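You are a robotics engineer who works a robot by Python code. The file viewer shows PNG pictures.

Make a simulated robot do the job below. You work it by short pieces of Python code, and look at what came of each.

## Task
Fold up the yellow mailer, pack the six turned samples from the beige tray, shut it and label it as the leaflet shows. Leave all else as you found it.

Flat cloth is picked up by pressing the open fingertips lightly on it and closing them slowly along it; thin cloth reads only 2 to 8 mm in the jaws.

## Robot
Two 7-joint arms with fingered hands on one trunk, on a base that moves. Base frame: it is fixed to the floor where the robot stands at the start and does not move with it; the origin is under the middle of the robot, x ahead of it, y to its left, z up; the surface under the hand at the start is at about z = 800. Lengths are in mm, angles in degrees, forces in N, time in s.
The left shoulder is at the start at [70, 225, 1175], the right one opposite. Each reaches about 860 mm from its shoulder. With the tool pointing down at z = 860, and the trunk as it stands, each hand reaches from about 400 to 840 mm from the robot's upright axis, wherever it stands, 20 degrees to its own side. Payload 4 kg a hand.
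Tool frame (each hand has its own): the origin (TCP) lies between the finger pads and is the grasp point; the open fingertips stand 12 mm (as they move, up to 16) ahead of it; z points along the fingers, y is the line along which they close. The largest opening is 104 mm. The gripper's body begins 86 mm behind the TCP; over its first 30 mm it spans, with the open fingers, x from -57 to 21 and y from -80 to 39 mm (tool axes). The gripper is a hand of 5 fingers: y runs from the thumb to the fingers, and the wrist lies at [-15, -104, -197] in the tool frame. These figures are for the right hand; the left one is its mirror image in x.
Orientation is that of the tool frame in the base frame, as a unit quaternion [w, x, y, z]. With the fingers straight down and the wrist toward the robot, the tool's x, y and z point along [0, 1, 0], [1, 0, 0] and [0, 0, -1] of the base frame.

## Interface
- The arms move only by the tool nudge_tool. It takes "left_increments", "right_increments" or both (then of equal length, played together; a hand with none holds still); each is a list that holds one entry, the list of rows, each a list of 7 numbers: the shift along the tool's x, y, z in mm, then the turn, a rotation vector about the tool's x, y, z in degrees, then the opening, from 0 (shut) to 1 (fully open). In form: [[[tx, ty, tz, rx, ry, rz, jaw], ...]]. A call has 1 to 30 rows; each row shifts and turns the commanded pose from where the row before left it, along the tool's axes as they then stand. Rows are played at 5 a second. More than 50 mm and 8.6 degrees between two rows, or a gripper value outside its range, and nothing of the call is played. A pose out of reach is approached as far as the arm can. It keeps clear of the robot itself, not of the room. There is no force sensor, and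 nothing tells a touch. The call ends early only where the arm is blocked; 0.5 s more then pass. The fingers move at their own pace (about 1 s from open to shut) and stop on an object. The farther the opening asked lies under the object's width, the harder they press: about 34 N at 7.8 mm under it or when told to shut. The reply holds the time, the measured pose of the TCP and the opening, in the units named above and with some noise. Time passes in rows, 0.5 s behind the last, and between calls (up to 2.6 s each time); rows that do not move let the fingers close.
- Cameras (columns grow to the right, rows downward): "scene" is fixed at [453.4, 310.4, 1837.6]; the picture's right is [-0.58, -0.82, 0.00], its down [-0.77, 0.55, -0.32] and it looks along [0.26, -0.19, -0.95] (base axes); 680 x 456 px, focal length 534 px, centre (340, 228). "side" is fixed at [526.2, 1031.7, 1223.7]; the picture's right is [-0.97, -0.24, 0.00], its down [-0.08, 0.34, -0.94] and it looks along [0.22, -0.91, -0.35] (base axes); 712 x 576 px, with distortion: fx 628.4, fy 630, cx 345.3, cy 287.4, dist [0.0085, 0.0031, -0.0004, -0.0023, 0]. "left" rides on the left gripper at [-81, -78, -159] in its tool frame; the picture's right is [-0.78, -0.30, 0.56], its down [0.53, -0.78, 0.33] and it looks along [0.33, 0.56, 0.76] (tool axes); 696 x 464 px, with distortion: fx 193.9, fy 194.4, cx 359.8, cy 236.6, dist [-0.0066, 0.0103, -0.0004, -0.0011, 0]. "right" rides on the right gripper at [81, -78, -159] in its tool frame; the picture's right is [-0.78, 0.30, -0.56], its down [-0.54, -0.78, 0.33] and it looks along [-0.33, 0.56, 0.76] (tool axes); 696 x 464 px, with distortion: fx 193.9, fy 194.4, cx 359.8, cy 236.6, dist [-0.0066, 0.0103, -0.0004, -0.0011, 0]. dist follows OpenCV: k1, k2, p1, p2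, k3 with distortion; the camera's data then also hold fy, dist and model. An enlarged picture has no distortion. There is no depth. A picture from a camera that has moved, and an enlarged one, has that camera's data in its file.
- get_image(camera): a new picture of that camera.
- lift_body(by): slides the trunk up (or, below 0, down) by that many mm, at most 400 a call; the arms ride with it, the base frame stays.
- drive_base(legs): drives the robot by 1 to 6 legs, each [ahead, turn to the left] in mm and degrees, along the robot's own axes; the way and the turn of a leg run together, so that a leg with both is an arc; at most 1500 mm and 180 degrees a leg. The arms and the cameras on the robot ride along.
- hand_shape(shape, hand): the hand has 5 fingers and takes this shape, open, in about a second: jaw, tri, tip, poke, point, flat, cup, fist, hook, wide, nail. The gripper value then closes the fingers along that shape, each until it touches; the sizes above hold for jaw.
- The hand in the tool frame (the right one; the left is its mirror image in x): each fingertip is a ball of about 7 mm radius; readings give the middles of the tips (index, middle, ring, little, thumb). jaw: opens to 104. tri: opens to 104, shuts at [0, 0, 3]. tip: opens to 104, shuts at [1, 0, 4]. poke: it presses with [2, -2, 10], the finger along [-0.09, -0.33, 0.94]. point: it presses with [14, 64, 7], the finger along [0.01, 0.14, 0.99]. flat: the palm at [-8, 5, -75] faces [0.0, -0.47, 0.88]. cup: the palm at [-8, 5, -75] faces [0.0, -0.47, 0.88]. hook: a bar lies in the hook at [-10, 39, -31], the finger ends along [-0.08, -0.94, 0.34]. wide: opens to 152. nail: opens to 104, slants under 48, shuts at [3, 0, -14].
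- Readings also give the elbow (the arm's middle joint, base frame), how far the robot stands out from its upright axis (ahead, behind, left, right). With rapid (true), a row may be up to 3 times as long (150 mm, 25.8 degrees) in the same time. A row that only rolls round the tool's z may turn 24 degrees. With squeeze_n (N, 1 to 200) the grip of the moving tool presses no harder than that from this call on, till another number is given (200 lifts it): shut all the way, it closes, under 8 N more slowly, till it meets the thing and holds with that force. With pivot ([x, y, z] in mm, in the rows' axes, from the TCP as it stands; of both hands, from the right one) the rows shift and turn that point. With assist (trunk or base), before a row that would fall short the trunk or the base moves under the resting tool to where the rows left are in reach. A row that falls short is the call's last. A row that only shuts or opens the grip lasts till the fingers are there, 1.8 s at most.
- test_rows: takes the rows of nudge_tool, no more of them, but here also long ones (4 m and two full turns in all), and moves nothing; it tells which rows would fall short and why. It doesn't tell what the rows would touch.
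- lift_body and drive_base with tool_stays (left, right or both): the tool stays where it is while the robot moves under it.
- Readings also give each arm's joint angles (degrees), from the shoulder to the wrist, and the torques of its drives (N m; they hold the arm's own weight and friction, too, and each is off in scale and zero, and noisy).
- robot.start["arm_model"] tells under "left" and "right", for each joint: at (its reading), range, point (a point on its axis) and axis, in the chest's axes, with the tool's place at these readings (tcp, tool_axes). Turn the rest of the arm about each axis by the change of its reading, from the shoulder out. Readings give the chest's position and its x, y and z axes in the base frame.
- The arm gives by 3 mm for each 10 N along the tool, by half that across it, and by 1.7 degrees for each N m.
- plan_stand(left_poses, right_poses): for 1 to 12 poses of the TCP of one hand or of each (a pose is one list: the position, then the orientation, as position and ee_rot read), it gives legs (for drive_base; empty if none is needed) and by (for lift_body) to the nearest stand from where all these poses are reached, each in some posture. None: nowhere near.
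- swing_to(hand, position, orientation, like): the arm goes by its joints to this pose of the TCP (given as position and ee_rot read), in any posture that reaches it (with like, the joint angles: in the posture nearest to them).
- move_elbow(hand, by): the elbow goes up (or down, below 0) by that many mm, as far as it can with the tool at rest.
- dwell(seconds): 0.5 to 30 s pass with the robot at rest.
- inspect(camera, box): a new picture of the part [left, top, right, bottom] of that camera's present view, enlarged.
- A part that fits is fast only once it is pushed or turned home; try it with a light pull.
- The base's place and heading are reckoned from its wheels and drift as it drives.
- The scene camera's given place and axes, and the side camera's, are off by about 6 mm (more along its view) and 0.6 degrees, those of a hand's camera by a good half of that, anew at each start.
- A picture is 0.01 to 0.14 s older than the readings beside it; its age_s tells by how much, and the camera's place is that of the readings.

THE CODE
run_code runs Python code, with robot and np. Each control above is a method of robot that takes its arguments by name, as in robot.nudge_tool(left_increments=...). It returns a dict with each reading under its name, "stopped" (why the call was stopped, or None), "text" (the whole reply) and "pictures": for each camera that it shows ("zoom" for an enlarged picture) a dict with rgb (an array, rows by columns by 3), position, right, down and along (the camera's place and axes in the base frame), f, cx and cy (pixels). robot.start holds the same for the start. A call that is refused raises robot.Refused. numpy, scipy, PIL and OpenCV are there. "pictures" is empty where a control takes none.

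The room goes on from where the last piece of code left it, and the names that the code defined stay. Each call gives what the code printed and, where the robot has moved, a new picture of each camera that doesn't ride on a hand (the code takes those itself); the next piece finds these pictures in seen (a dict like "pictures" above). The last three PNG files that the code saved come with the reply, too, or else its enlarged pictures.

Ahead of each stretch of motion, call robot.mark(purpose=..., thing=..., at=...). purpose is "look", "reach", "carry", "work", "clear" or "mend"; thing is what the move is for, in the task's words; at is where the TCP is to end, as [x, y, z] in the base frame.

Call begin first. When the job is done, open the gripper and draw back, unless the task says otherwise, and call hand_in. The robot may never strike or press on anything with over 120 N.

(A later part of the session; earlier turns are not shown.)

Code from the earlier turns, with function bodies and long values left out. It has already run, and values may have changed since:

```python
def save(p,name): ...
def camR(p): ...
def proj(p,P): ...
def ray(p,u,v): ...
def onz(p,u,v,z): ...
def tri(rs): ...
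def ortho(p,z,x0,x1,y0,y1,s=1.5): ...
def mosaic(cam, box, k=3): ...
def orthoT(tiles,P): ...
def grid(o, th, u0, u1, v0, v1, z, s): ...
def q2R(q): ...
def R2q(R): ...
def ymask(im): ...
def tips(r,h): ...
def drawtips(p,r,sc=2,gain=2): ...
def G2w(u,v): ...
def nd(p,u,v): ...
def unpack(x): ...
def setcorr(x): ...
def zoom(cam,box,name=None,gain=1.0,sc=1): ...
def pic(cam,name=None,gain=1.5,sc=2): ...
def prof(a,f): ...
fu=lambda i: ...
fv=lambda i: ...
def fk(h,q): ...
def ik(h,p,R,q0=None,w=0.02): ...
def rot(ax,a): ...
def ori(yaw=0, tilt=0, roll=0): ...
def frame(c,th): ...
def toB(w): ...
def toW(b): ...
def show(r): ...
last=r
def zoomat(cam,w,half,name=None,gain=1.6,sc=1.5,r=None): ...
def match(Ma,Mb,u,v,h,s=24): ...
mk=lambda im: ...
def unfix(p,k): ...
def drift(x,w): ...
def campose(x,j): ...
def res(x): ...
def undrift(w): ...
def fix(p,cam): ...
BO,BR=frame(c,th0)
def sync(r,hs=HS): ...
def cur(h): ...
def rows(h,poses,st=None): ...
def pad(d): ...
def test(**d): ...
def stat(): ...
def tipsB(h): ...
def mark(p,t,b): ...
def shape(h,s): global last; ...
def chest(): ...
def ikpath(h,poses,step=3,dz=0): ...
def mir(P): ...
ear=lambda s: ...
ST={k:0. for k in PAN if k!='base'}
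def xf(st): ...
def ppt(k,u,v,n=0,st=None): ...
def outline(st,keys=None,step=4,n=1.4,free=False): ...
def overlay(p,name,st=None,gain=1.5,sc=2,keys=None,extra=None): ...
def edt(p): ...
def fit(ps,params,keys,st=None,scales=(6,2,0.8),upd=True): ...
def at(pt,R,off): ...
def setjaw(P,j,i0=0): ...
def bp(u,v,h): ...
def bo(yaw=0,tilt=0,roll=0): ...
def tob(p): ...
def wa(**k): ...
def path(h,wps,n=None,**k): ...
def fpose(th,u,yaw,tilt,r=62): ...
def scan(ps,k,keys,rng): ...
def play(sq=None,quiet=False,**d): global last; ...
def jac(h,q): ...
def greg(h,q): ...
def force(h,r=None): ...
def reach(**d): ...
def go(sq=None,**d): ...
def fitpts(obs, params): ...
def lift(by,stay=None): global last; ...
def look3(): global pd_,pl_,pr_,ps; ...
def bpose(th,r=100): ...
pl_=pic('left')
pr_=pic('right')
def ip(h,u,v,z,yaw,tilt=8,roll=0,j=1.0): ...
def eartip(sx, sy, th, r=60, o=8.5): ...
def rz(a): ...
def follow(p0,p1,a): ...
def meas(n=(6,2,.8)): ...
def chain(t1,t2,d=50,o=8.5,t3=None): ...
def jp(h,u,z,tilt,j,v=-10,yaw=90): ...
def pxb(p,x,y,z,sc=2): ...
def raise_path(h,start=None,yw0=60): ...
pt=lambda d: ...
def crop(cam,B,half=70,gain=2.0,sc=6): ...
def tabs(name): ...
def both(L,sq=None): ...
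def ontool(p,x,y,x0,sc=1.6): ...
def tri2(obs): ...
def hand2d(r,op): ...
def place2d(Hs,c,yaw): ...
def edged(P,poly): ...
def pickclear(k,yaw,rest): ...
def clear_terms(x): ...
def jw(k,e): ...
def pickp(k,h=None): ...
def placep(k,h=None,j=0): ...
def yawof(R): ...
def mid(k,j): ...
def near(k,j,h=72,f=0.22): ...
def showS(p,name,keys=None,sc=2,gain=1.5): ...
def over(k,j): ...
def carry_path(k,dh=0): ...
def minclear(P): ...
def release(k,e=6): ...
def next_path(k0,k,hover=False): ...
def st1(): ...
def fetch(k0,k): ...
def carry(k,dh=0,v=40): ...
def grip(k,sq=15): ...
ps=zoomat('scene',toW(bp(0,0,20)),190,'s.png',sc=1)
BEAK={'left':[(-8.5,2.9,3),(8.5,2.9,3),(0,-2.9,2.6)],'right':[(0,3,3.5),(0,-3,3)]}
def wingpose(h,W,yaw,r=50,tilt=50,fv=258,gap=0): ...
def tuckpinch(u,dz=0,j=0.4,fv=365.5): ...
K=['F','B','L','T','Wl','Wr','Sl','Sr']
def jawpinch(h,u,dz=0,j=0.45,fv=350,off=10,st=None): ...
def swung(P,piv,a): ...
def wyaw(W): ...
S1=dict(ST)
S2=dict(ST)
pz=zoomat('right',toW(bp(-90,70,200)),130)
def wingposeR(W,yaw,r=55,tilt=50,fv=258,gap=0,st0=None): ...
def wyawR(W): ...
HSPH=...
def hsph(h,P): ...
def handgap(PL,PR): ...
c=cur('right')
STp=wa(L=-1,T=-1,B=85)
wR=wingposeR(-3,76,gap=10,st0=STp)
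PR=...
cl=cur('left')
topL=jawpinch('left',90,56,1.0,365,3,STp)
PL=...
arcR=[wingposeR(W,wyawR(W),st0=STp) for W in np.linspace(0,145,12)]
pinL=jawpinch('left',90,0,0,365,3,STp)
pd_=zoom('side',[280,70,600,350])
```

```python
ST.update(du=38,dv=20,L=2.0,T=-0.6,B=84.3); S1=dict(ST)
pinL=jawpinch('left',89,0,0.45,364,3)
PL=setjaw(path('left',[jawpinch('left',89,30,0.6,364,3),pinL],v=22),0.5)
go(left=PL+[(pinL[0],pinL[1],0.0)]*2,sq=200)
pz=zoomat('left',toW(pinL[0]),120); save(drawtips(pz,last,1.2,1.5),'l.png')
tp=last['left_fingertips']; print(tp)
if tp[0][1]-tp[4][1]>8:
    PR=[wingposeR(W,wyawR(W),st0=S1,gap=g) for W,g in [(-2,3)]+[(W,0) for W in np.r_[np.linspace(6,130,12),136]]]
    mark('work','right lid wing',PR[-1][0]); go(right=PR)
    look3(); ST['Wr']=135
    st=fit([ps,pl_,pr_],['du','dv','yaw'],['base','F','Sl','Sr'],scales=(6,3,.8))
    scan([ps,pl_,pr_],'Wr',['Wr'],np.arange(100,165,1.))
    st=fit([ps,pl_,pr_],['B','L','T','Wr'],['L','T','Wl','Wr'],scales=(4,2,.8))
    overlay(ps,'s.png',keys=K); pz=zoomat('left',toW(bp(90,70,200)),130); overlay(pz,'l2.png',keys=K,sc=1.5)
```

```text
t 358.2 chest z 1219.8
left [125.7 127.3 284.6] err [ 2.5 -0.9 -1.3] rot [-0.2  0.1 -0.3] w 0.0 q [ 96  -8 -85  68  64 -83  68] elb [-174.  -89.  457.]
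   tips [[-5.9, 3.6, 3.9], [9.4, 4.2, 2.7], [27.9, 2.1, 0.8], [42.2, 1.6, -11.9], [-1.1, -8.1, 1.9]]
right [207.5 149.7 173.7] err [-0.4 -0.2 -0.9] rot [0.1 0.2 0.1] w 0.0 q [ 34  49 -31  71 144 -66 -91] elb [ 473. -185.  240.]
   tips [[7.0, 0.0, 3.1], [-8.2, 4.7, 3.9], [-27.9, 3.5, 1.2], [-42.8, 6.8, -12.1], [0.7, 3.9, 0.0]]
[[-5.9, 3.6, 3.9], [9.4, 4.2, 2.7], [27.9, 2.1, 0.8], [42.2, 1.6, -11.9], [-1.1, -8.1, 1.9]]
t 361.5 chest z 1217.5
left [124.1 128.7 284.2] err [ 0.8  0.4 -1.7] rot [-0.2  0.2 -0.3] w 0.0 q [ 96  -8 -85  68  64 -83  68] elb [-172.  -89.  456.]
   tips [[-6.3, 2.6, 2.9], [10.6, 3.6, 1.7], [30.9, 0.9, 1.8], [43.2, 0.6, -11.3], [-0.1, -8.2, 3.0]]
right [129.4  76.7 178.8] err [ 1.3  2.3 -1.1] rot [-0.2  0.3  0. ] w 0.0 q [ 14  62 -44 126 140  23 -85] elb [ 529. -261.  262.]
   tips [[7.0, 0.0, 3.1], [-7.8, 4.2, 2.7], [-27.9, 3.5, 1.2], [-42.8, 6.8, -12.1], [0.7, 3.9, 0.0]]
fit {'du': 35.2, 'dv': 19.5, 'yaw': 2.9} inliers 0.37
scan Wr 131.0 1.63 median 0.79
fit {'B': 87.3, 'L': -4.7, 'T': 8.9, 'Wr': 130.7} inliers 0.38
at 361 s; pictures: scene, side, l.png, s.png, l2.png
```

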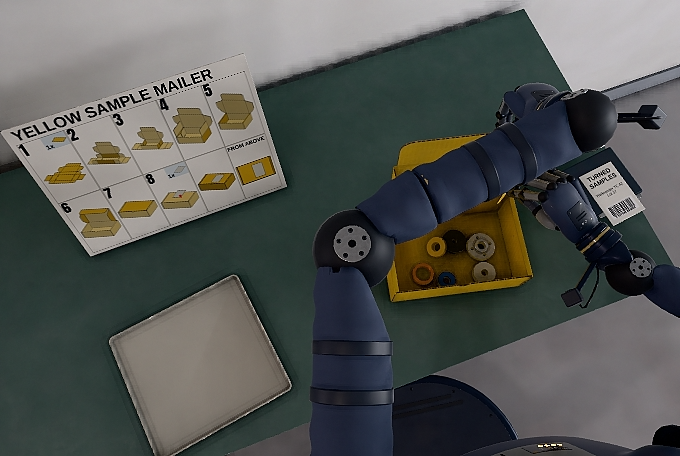

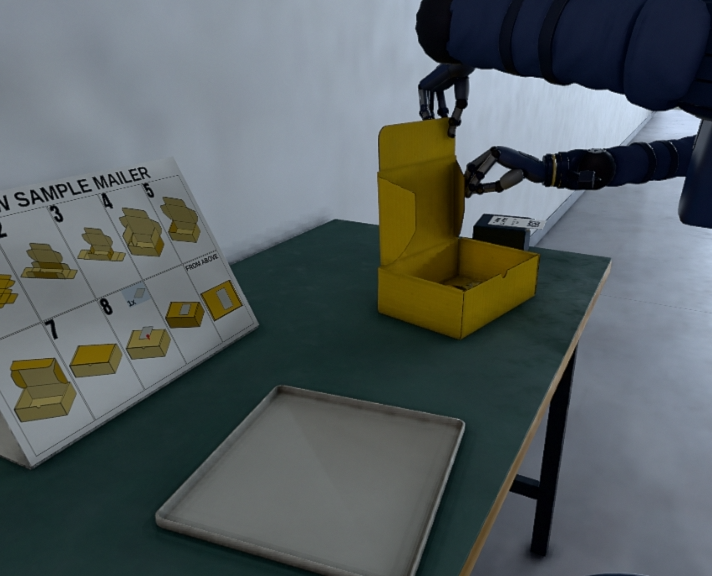

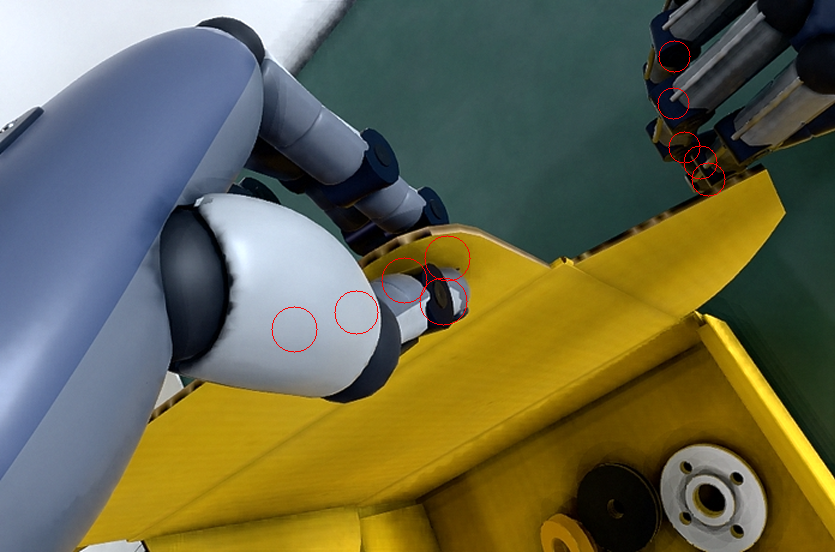

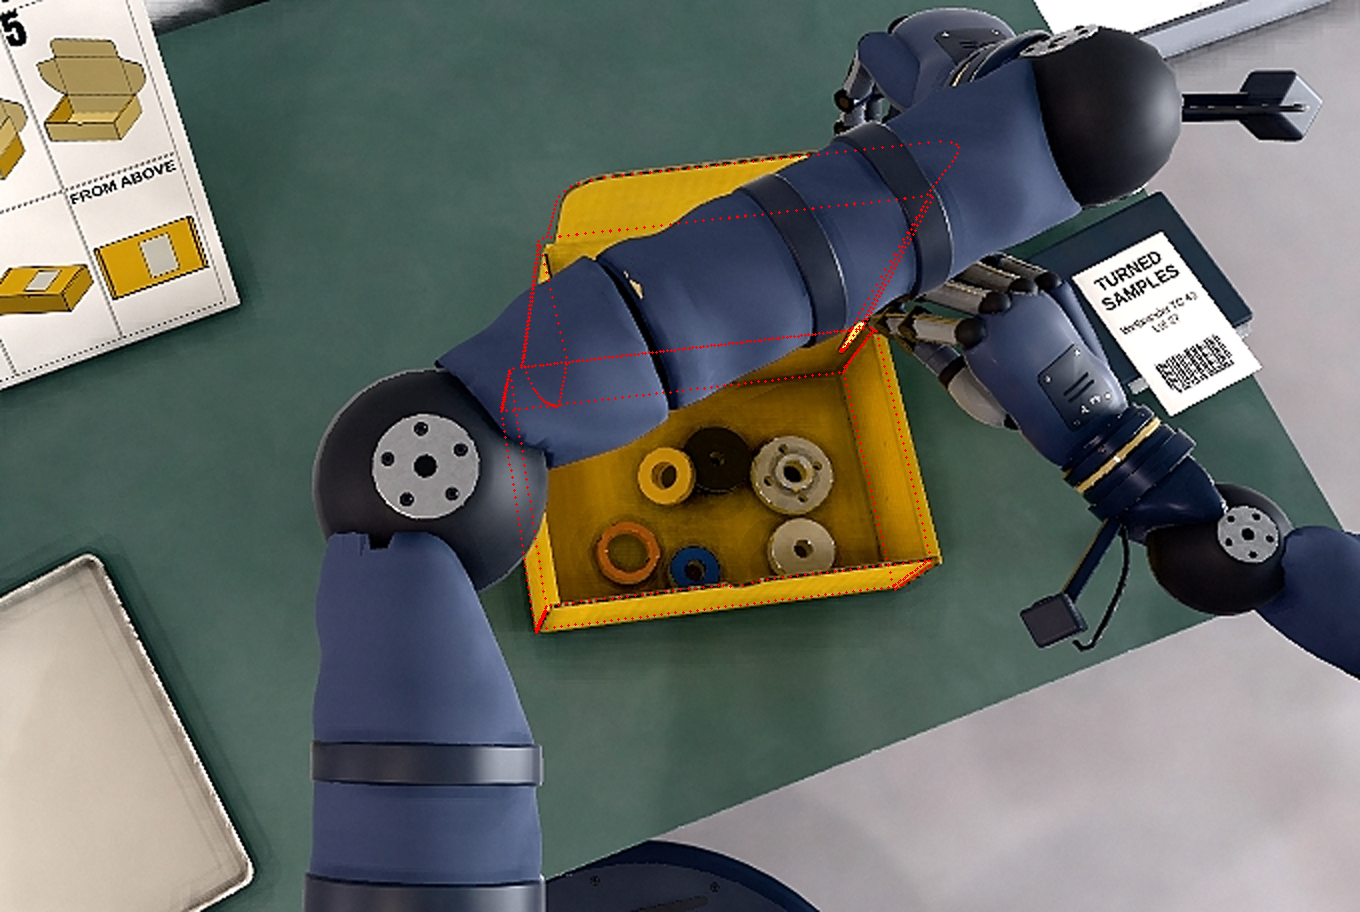

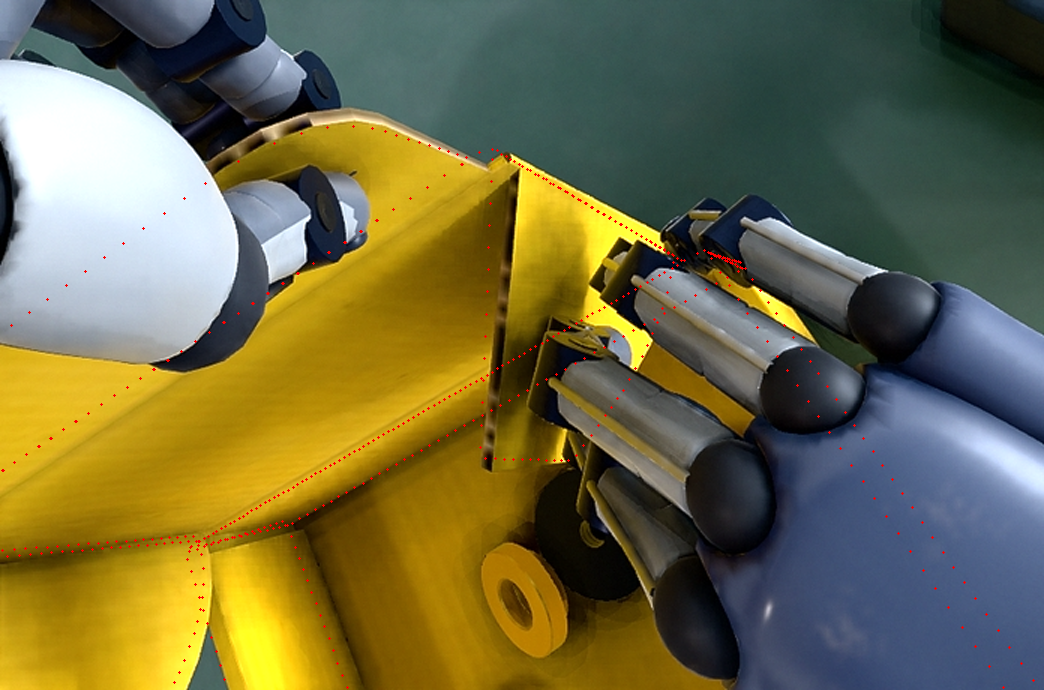

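```python
A=[pxb(pz,x,y,z,1.5) for x,y,z in [(516,172,232),(488,468,209)]]; print(A, 'Wr',180-np.degrees(np.arctan2(A[0][1]-A[1][1]-2,A[0][0]-A[1][0])))
st=fit([pz],['du','dv','Wr'],['L','T','Wr'],scales=(10,4,1.5),upd=False); overlay(pz,'l2.png',st=st,keys=K,sc=1.5)
```

```text
[array([119.1,  98.5, 232. ]), array([ 70.9,  49.6, 209. ])] Wr 135.78317428386356
fit {'du': 37.0, 'dv': 19.8, 'Wr': 130.4} inliers 0.18
at 361 s; pictures: l2.png
```

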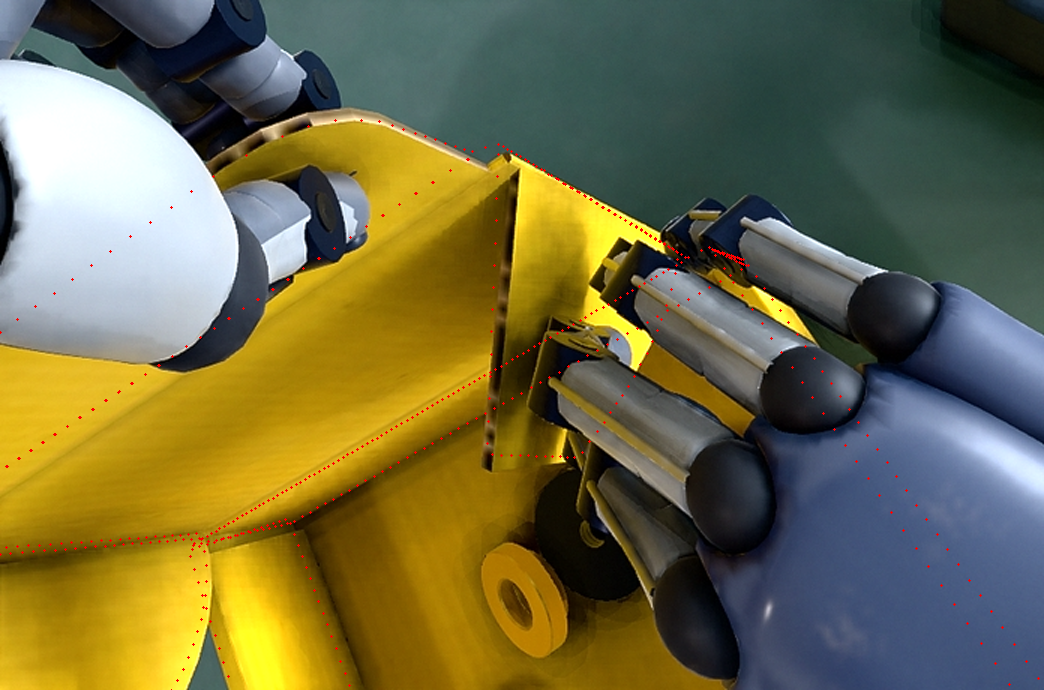

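```python
PR=[wingposeR(W,wyawR(W),st0=S1) for W in [141,146,146]]+[wingposeR(W,y,r=r,st0=S1) for W,y,r in [(136,30,56),(118,30,58),(98,30,61),(78,30,64)]]
print(np.round([tob(p[0]) for p in PR]).astype(int).tolist())
go(right=PR)
look3(); pd_=zoom('side',[280,70,600,350]); ST.update(S1); ST['Wr']=97
st=fit([ps,pl_,pr_,pd_],['du','dv','yaw'],['base','F','Sl','Sr'],scales=(6,3,.8))
st=fit([ps,pl_,pr_,pd_],['B','L','T','Wl','Wr'],['L','T','Wl','Wr'],scales=(6,2,.8))
pz=zoomat('left',toW(bp(90,70,200)),130); overlay(pz,'l2.png',keys=K,sc=1.5); overlay(pd_,'d.png',keys=K,sc=1.4); overlay(pr_,'r.png',keys=K)
```

```text
[[92, 53, 180], [89, 56, 180], [89, 56, 180], [95, 49, 180], [109, 38, 181], [129, 32, 181], [151, 32, 181]]
t 363.3 chest z 1217.5
left [125.3 127.3 285.1] err [ 2.  -1.  -0.8] rot [-0.1  0.  -0.3] w 0.0 q [ 96  -8 -85  69  64 -84  68] elb [-176.  -89.  457.]
   tips [[-5.7, 3.5, 3.9], [10.6, 3.6, 1.7], [28.9, 1.4, 1.1], [42.1, 0.0, -12.9], [0.0, -8.2, 2.0]]
right [183.7  58.5 181.9] err [-0.2 -0.8  0.9] rot [-0.1  0.   0.4] w 0.0 q [  1  72 -35 129 126  26 -68] elb [ 560. -293.  307.]
   tips [[7.0, 0.0, 3.1], [-8.3, 5.3, 2.3], [-27.9, 3.5, 1.2], [-42.8, 6.8, -12.1], [0.7, 3.9, 0.0]]
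fit {'du': 36.8, 'dv': 27.4, 'yaw': 3.4} inliers 0.43
fit {'B': 85.6, 'L': 3.1, 'T': -0.1, 'Wl': 99.1, 'Wr': 89.3} inliers 0.45
at 363 s; pictures: scene, side, l2.png, d.png, r.png
```

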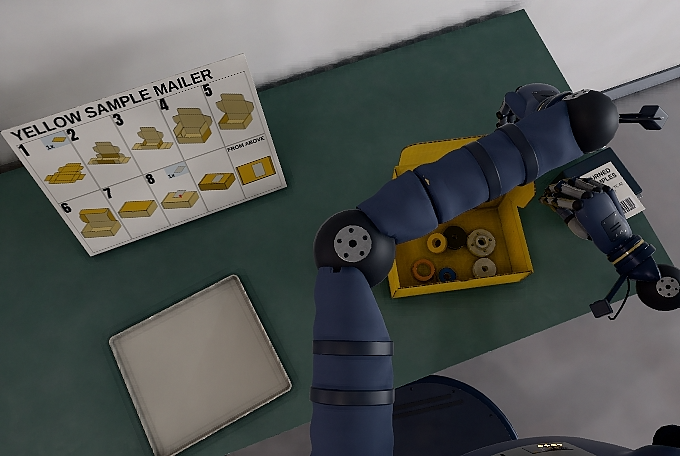

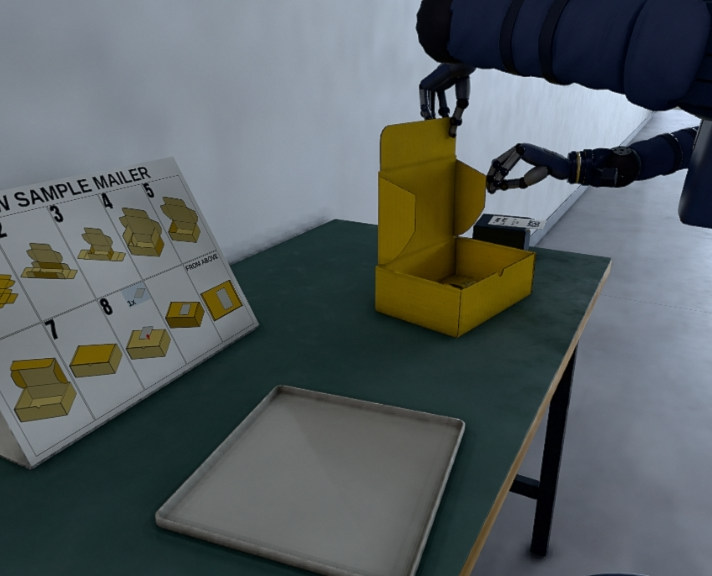

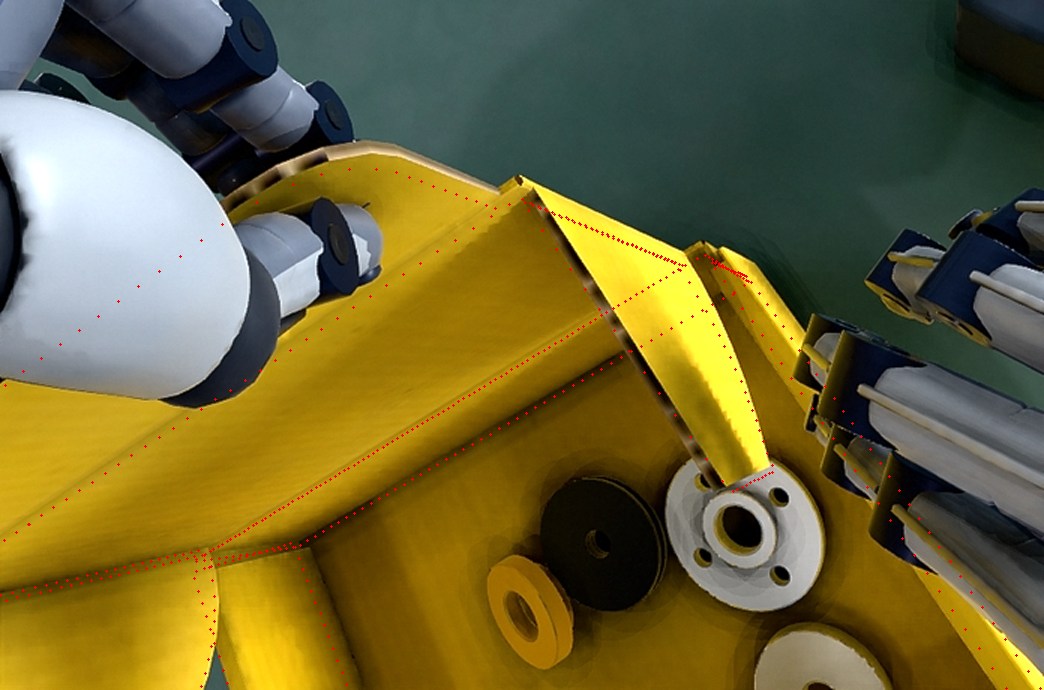

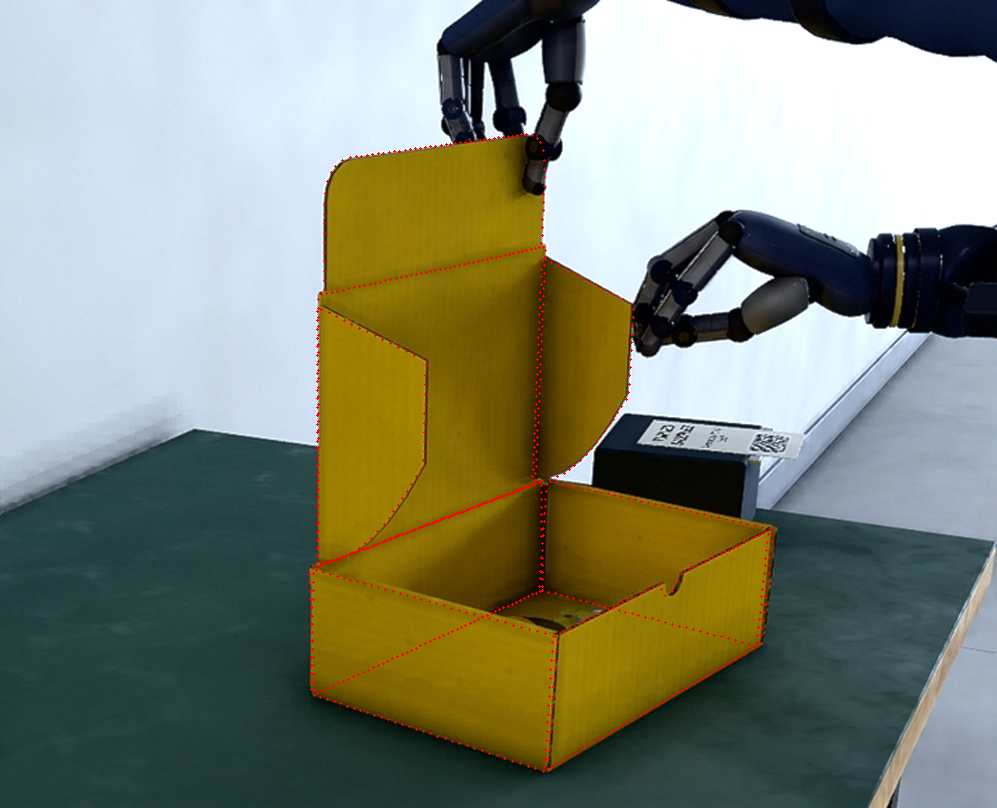

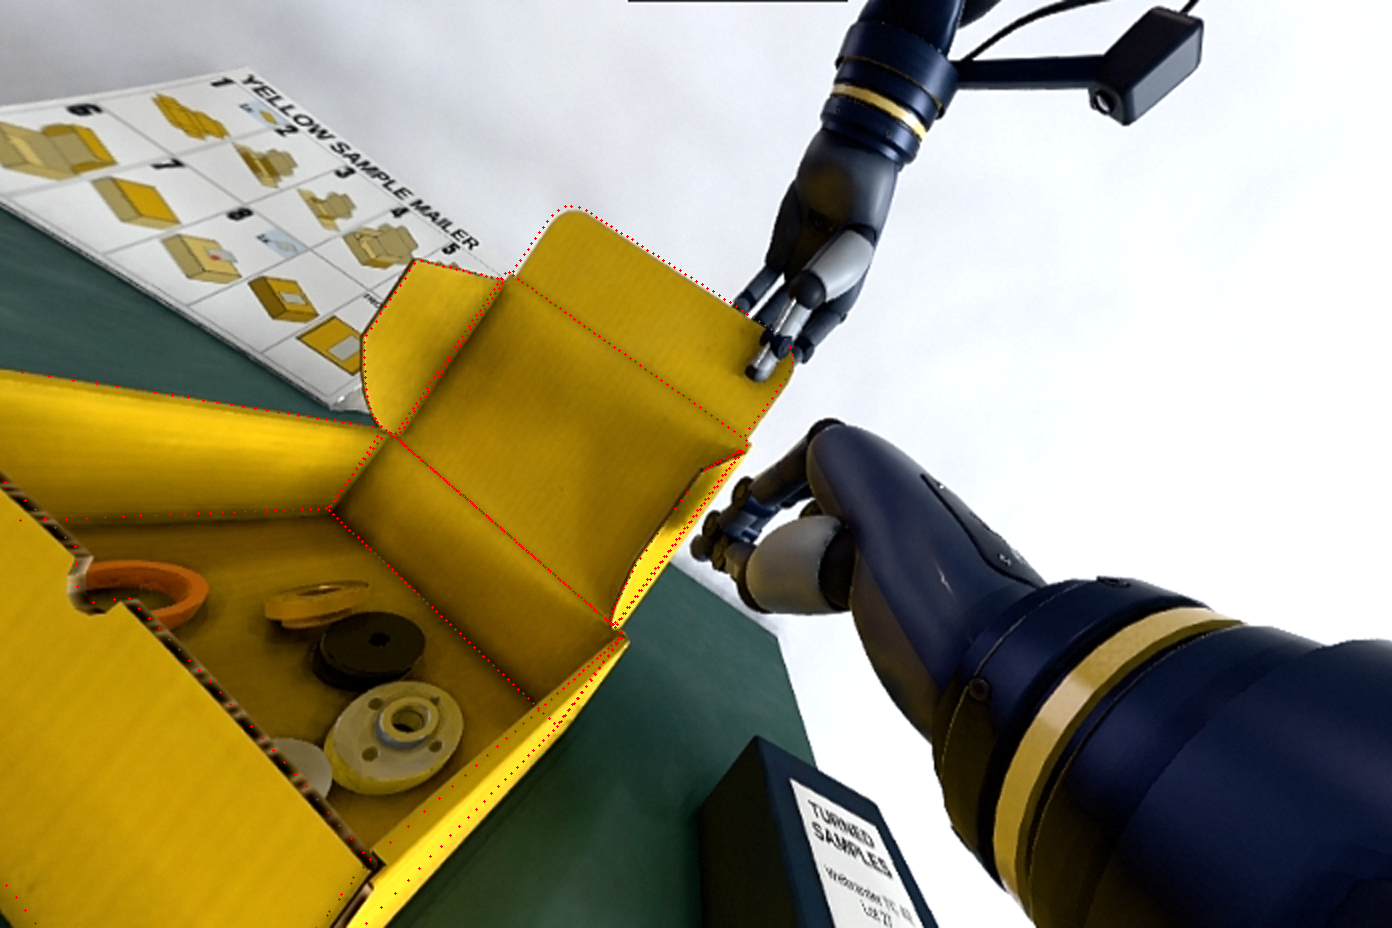

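```python
pzr=zoomat('right',toW(bp(115,60,160)),110); overlay(pzr,'r.png',keys=K,sc=1.8)
pzl=zoomat('left',toW(bp(115,60,190)),70); overlay(pzl,'l.png',keys=K,sc=1.8)
for p in (pzr,pzl): fit([p],['du','dv','Wr'],['L','Wr','Sr'],scales=(10,4,1.5),upd=False)
```

```text
fit {'du': 40.2, 'dv': 26.0, 'Wr': 91.9} inliers 0.46
fit {'du': 41.1, 'dv': 29.0, 'Wr': 93.1} inliers 0.54
at 363 s; pictures: r.png, l.png
```

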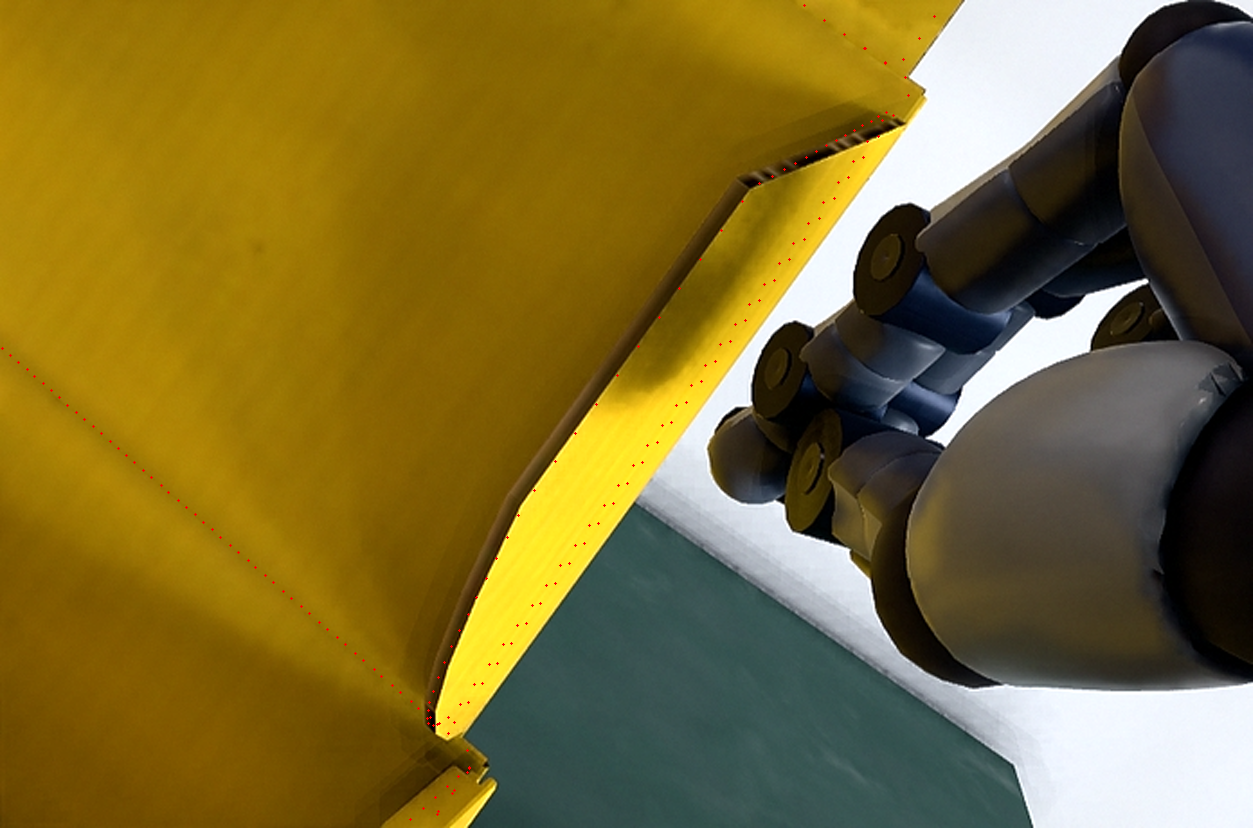

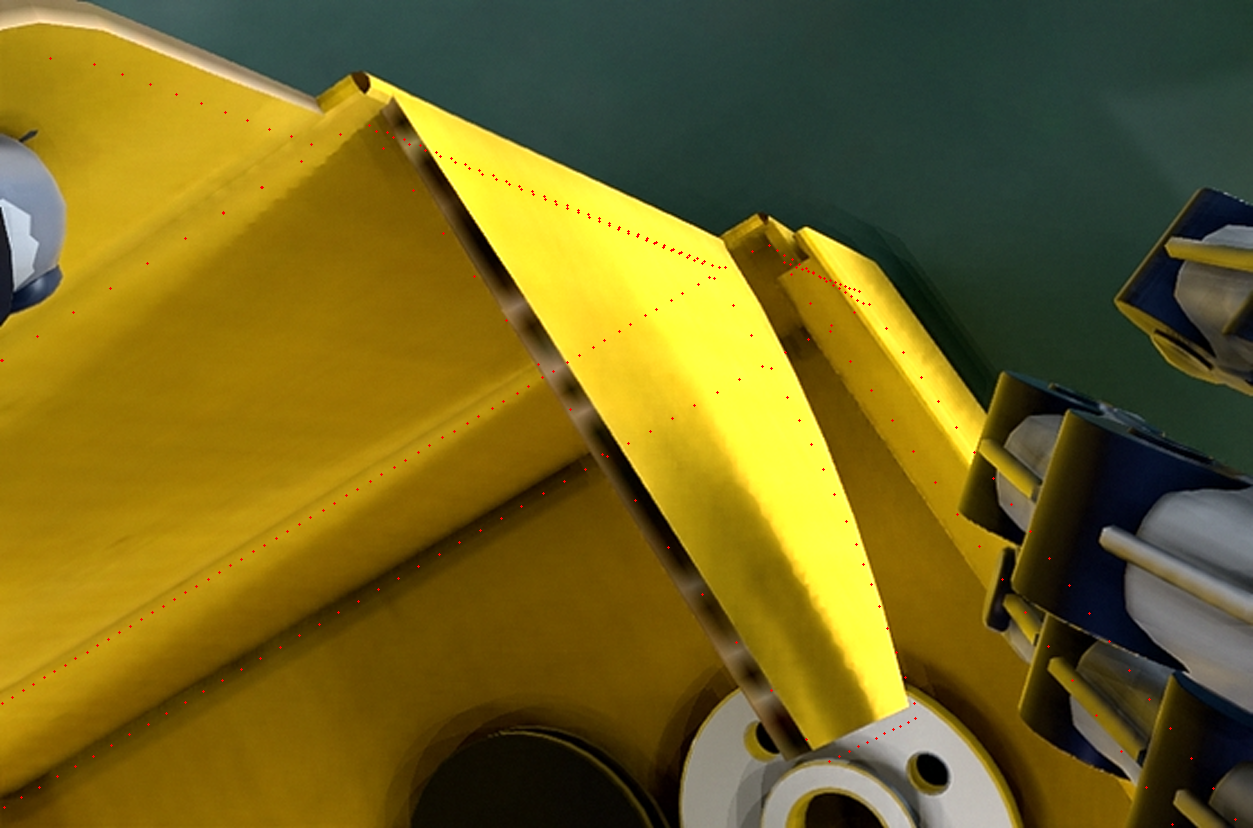

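```python
for nm,(x,y,z) in {'wing low corner':(907,707,149),'wing top corner':(815,748,208),'wing root low':(725,240,83),'wing root top':(396,98,232),'cam mid':(830,460,105),'wall in rear':(780,278,80),'wall in mid':(962,535,80),'wall out rear':(805,229,80)}.items(): print(nm,pxb(pzl,x,y,z,1.8))
pzl2=zoomat('left',toW(bp(120,-20,80)),130,'l.png',1.3,1.5)
```

```text
wing low corner [116.6  22.6 149. ]
wing top corner [117.1  24.  208. ]
wing root low [121.4  89.6  83. ]
wing root top [120.8  92.6 232. ]
cam mid [119.  53. 105.]
wall in rear [124.9  81.   80. ]
wall in mid [125.4  37.6  80. ]
wall out rear [132.5  85.3  80. ]
at 363 s; pictures: l.png
```

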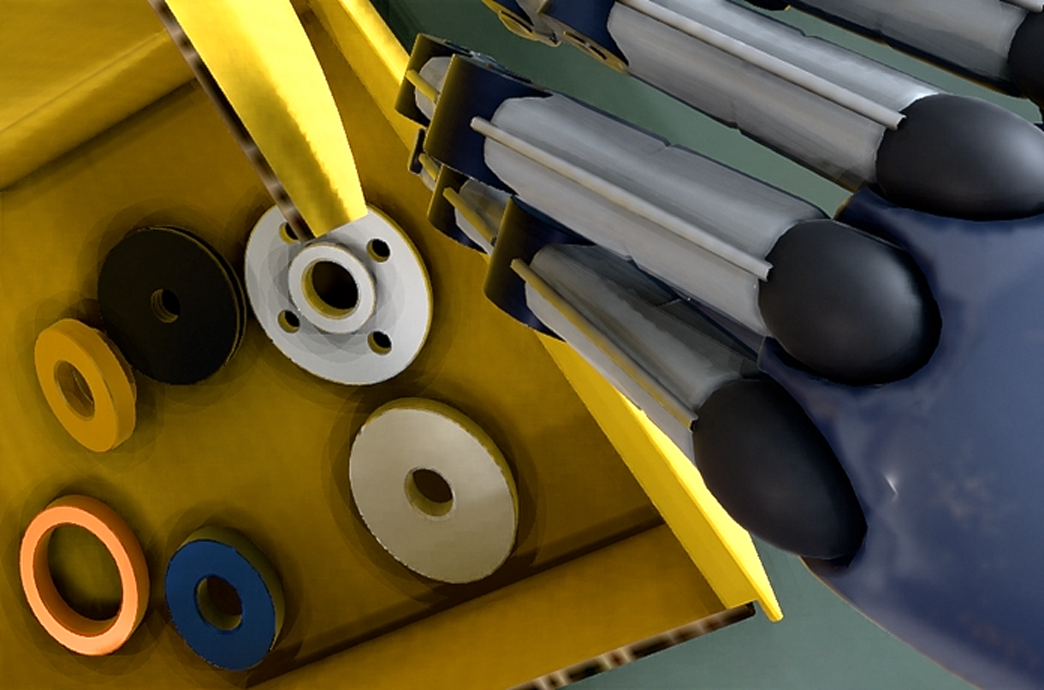

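```python
ST.update(du=39,dv=27.5,yaw=3.4,Wr=94,Wl=98,B=84.5,L=4,T=0)
def chain2(a,T,r,n=0,Bw=83.8):
    H=np.array([82+78*np.cos(np.radians(Bw)),1.4+78*np.sin(np.radians(Bw))]); a_=np.radians(a); t=np.radians(a+T)
    return H+160*np.array([-np.sin(a_),np.cos(a_)])+r*np.array([-np.sin(t),np.cos(t)])+n*np.array([np.cos(t),np.sin(t)])
cl=cur('left'); Rm=BR.T@q2R(last['left_ee_rot']); pm=toB(np.array(last['left_position']))+Rm@[0,-2.3,3]
print('pinch',np.round(tob(pm),1),'hand yaw',yawof(cl[1])-ST['yaw'],'tilt',np.degrees(np.arcsin(cl[1][2,1])))
pc=tob(cl[0]+cl[1]@[0,-2.3,3]); print(pc, chain2(-1.5,0,43.5))
r0=43.5; off=pc[1:]-chain2(-1.3,0,r0); U=pc[0]; YL=yawof(cl[1])-ST['yaw']
def pinchpose(a,T,tilt,f=1.0):
    x=chain2(a,T,r0)+off*f; R=bo(0,tilt)@rot([0,0,1],-YL*(0.5+0.5*f))
    return (at(bp(U,x[0],x[1]),R,[0,-2.3,3]),R,0.0)
T1=[]
for T in [3,9,16,24,32,41,50,59,68,77,85,92,96]:
    a=np.interp(T,[0,45,96],[-1.3,-10,-14]); lag=np.interp(T,[0,3,20,96],[0,-4,-5,8]); T1.append(pinchpose(a,T,a+T-lag,np.interp(T,[0,96],[1,0.5])))
print(np.round([tob(p[0]) for p in T1]).astype(int).tolist()); print([round(float(np.degrees(np.arcsin(p[1][2,1]))),1) for p in T1])
waitR=(bp(265,150,170),bo(28,8),1.0)
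PR=path('right',[(bp(205,70,182),bo(32,35),0.3),waitR],v=36,w=8)
PL=[cl]*3+T1
print(len(PR),handgap(PL,PR)); ikpath('left',PL,3); ikpath('right',PR,3); test(left=PL,right=PR)
```

```text
pinch [ 91.8  92.  282.3] hand yaw -4.358413589627072 tilt -4.294095933458195
[ 89.90784735  93.06026402 283.1154726 ] [ 95.75095873 282.37404082]
[[90, 95, 286], [90, 94, 286], [90, 93, 285], [90, 93, 284], [90, 92, 281], [90, 92, 278], [90, 90, 274], [90, 87, 269], [90, 85, 264], [90, 83, 258], [90, 83, 252], [90, 83, 247], [90, 83, 244]]
[5.1, 10.3, 16.3, 22.3, 27.4, 33.1, 39.4, 46.1, 52.8, 59.6, 65.5, 70.7, 73.7]
7 [86, 94, 106, 114, 85, 71, 71, 68, 66, 67, 72, 80, 90, 100, 103, 105]
0 [ 96  -8 -85  69  64 -84  68] 0.0 elb [-175.  -89.  456.]
3 [ 96  -6 -87  78  54 -83  76] 0.0 elb [-188.  -88.  452.]
6 [ 95  -4 -93  90  35 -85  89] 0.0 elb [-196.  -87.  444.]
9 [  92   -5 -102   96   15  -91  100] 0.0 elb [-190.  -86.  427.]
12 [  86   -9 -114   95   -9 -101  109] 0.0 elb [-170.  -88.  389.]
15 [  80  -12 -121   87  -25 -106  112] 0.0 elb [-154.  -95.  353.]
0 [  3  75 -34 128 133  23 -70] 0.0 elb [ 561. -289.  322.]
2 [ 74  83 -99 118 163  10 -83] 1.5 elb [ 565. -251.  399.]
3 [ 120   74 -146  113  163    8  -72] 4.2 elb [ 550. -217.  453.]
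4 [ 119   69 -146  104  163    0  -67] 19.0 elb [ 537. -194.  465.]
6 [ 120   59 -145   94  104  -17    1] 0.0 elb [ 504. -155.  494.]
test 16 right hand would fall short: row 5, 6, 7, 8, 9, 10, 11, 12, 13, 14, 15, 16 (row 5: joint 3, 5 at its end (1 is at the shoulder); short by 27.0 mm and 8.0 degrees; another posture of the arm reaches the last pose; with assist the robot looks for a place from which the rows are in reach)
left fingertips at the last pose, as now bent (base frame): [[602.0, -172.0, 1044.0], [608.0, -156.0, 1045.0], [616.0, -140.0, 1044.0], [610.0, -122.0, 1048.0], [600.0, -164.0, 1034.0]]
right fingertips at the last pose, as now bent (base frame): [[579.0, -342.0, 966.0], [584.0, -357.0, 967.0], [582.0, -377.0, 9
at 363 s; pictures: scene, side
```

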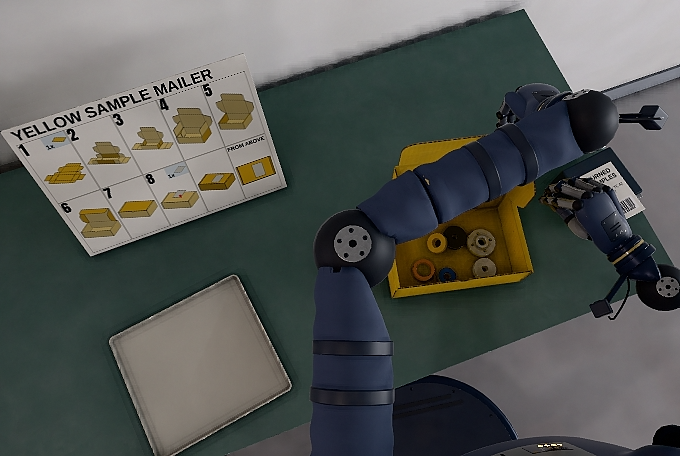

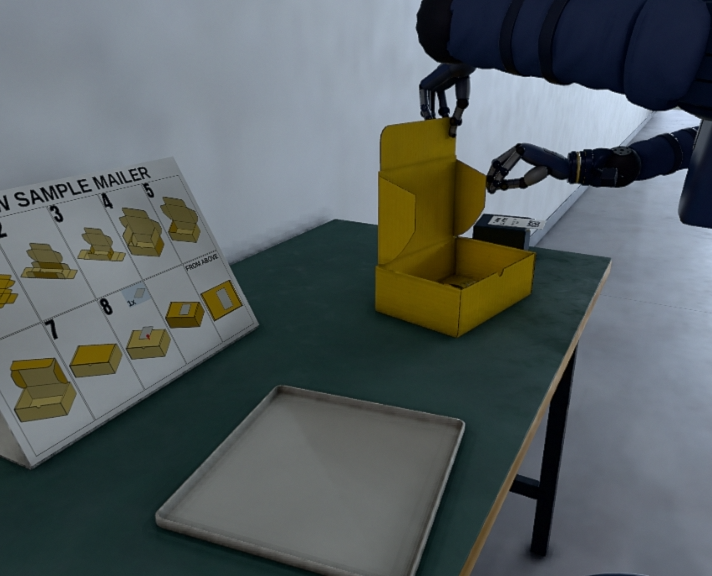

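```python
def backpose(alpha,u=68,hf=60,gapf=1.5,gapt=0,Bw=83.8):
    vw=82+(hf-1.4)/np.tan(np.radians(Bw)); F=np.array([vw+8.4+gapf,hf]); best=None
    for s in np.arange(70,130,0.25):
        a=np.radians(alpha); H=chain2(0,0,0,0,Bw)-[0,160]; Tb=H+s*np.array([-np.cos(a),np.sin(a)])+(9.0+gapt)*np.array([np.sin(a),np.cos(a)])
        e=abs(np.linalg.norm(Tb-F)-119)
        if best is None or e<best[0]: best=(e,s,Tb)
    d=F-best[2]; tilt=np.degrees(np.arctan2(d[1],d[0]))+0.7; R=bo(0,tilt)
    return (at(bp(u,F[0],F[1]),R,[0,59,3.5]),R,1.0)
for al in (29,20,10,0): 
    b=backpose(al); print(al,np.round(tob(b[0]),1),round(float(np.degrees(np.arcsin(b[1][2,1]))),1))
bk=backpose(29)
def tt(P):
    idx=np.unique(np.round(np.linspace(0,len(P)-1,min(30,len(P)))).astype(int))
    return robot.test_rows(right_increments=[rows('right',[P[i] for i in idx])])['text'].split('\n')[0][:150]
for wps in [[(bp(200,90,180),bo(48,45),0.2),(bp(230,150,180),bo(55,25),0.6)],
            [(bp(190,100,182),bo(40,42),0.2),(bp(225,165,190),bo(45,20),0.6)],
            [(bp(195,100,182),bo(55,48),0.2),(bp(225,150,185),bo(62,35),0.6)],
            [(bp(195,110,182),bo(45,48),0.2),(bp(235,170,185),bo(45,25),0.6)]]:
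    PR=path('right',wps,v=36,w=8); P2=path('right',[(bp(185,120,175),bo(22,-12),1),(bk[0]+[8,8,45],bk[1],1),bk],start=PR[-1],v=36,w=8)
    print(len(PR),len(P2),tt(PR+P2),handgap(PL,PR))
```

```text
29 [68.  54.5 99.7] -38.8
20 [68.  49.5 93.4] -31.0
10 [68.  44.9 85.4] -22.1
0 [68.  41.5 76.6] -12.9
7 13 right hand would fall short: row 16, 17, 18, 19, 20 (row 16: the arm would meet the other arm; short by 6.0 mm and 1.0 degrees; the last pose is in re [84, 89, 98, 107, 117, 126, 117, 111, 106, 102, 101, 102, 106, 112, 118, 122]
7 12 right hand would fall short: row 15, 16, 17, 18, 19 (row 15: the arm would meet the other arm; short by 10.0 mm and 2.0 degrees; the last pose is in r [80, 80, 88, 99, 108, 88, 81, 78, 75, 75, 78, 84, 93, 102, 112, 117]
7 15 right hand would fall short: row 18, 19, 20, 21, 22 (row 18: the arm would meet the other arm; short by 9.0 mm and 2.0 degrees; the last pose is in re [82, 81, 85, 94, 106, 120, 129, 129, 128, 128, 128, 127, 128, 128, 127, 127]
7 13 right hand would fall short: row 16, 17, 18, 19, 20 (row 16: the arm would meet the other arm; short by 14.0 mm and 3.0 degrees; the last pose is in r [80, 82, 93, 107, 122, 112, 102, 97, 93, 90, 90, 93, 98, 105, 112, 117]
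at 363 s; pictures: scene, side
```

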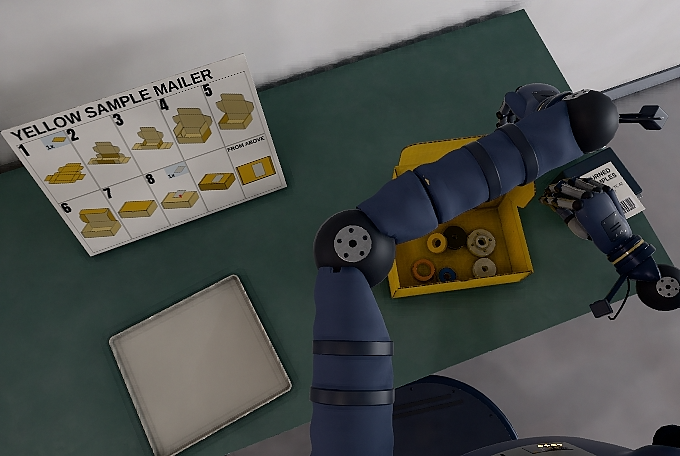

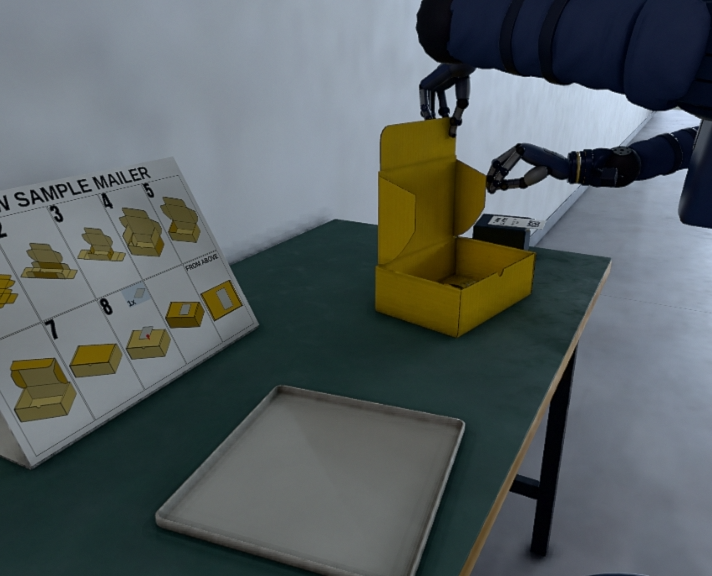

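```python
PR=path('right',[(bp(200,90,180),bo(48,45),0.2),(bp(230,150,180),bo(55,25),0.6)],v=34,w=7)
back=[pinchpose(a,T,tl,0.5) for a,T,tl in [(-14,96,73.7),(-12,88,69),(-8.5,76,62),(-5,64,55),(-3,55,51)]]
PL=[cl]*2+T1+back
mark('work','tuck flap',T1[-1][0])
assert reach(left=PL,right=PR)
play(left=[cl]*2+T1,right=PR)
look3(); pd_=zoom('side',[280,70,600,350]); S3=dict(ST); ST.update(B=83.8,L=-8,T=96)
st=fit([ps,pl_,pr_,pd_],['du','dv','yaw'],['base','F','Sl','Sr'],scales=(5,2,.8))
st=fit([ps,pl_,pr_,pd_],['B','L','T'],['L','T','Wl','Wr'],scales=(8,3,.8))
overlay(pd_,'d.png',keys=K,sc=1.4); overlay(pr_,'r.png',keys=K)
```

```text
Traceback (most recent call last):
  File "code164", line 6, in <module>
    play(left=[cl]*2+T1,right=PR)
    ~~~~^^^^^^^^^^^^^^^^^^^^^^^^^
  File "code40", line 10, in play
    last=robot.nudge_tool(**kw); LOG.append({k:v for k,v in last.items() if k!='pictures'})
Refused: row 3 steps farther than a row can; nothing moved
at 363 s; pictures: scene, side
```

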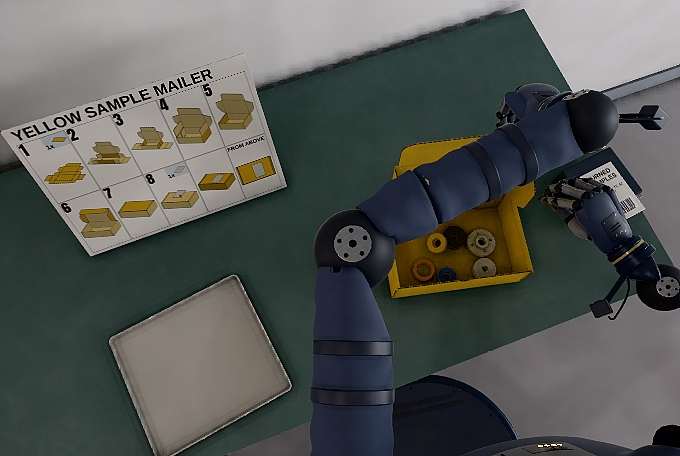

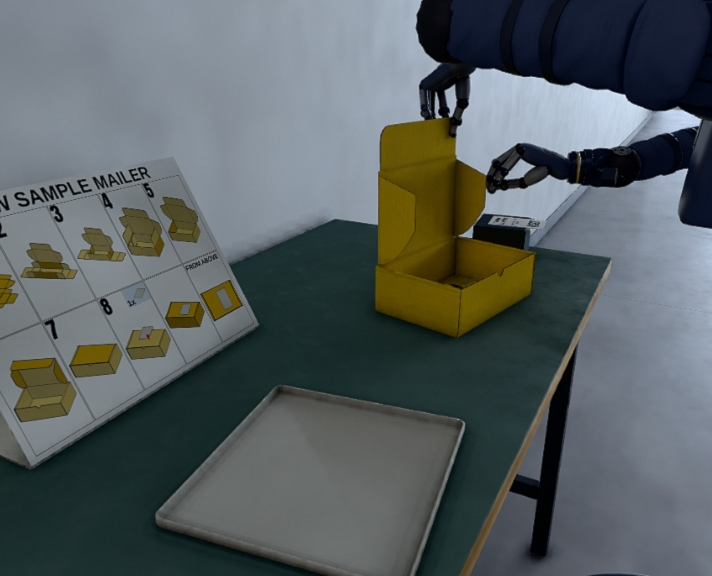

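```python
play(left=[cl,pinchpose(-1.3,0.5,0.5)]+T1,right=PR)
look3(); pd_=zoom('side',[280,70,600,350]); S3=dict(ST); ST.update(B=83.8,L=-8,T=96)
st=fit([ps,pl_,pr_,pd_],['du','dv','yaw'],['base','F','Sl','Sr'],scales=(5,2,.8))
st=fit([ps,pl_,pr_,pd_],['B','L','T'],['L','T','Wl','Wr'],scales=(8,3,.8))
overlay(pd_,'d.png',keys=K,sc=1.4); overlay(pr_,'r.png',keys=K)
```

```text
t 367.0 chest z 1218.7
left [127.5 112.8 248.6] err [ 3.5 -2.7  5. ] rot [ 0.5  0.1 -0.2] w 0.0 q [  65   -6 -105   87  -45  -96   98] elb [-181. -117.  276.]
   tips [[-5.9, 4.3, 5.0], [10.6, 4.1, 2.2], [27.2, 3.8, -1.3], [41.9, 0.9, -13.2], [0.1, -6.3, 1.7]]
right [260.4 193.7 180.2] err [0.7 2.8 0.2] rot [0.  0.2 0.2] w 62.5 q [ 36  52 -24  82 103 -57 -52] elb [ 486. -186.  261.]
   tips [[6.1, 37.6, 4.6], [-11.3, 38.0, 4.1], [-28.2, 38.4, -0.5], [-41.9, 41.3, -11.9], [-0.5, -39.0, 2.5]]
fit {'du': 40.0, 'dv': 28.5, 'yaw': 6.2} inliers 0.24
fit {'B': 85.6, 'L': -6.3, 'T': 87.2} inliers 0.32
at 367 s; pictures: scene, side, d.png, r.png
```

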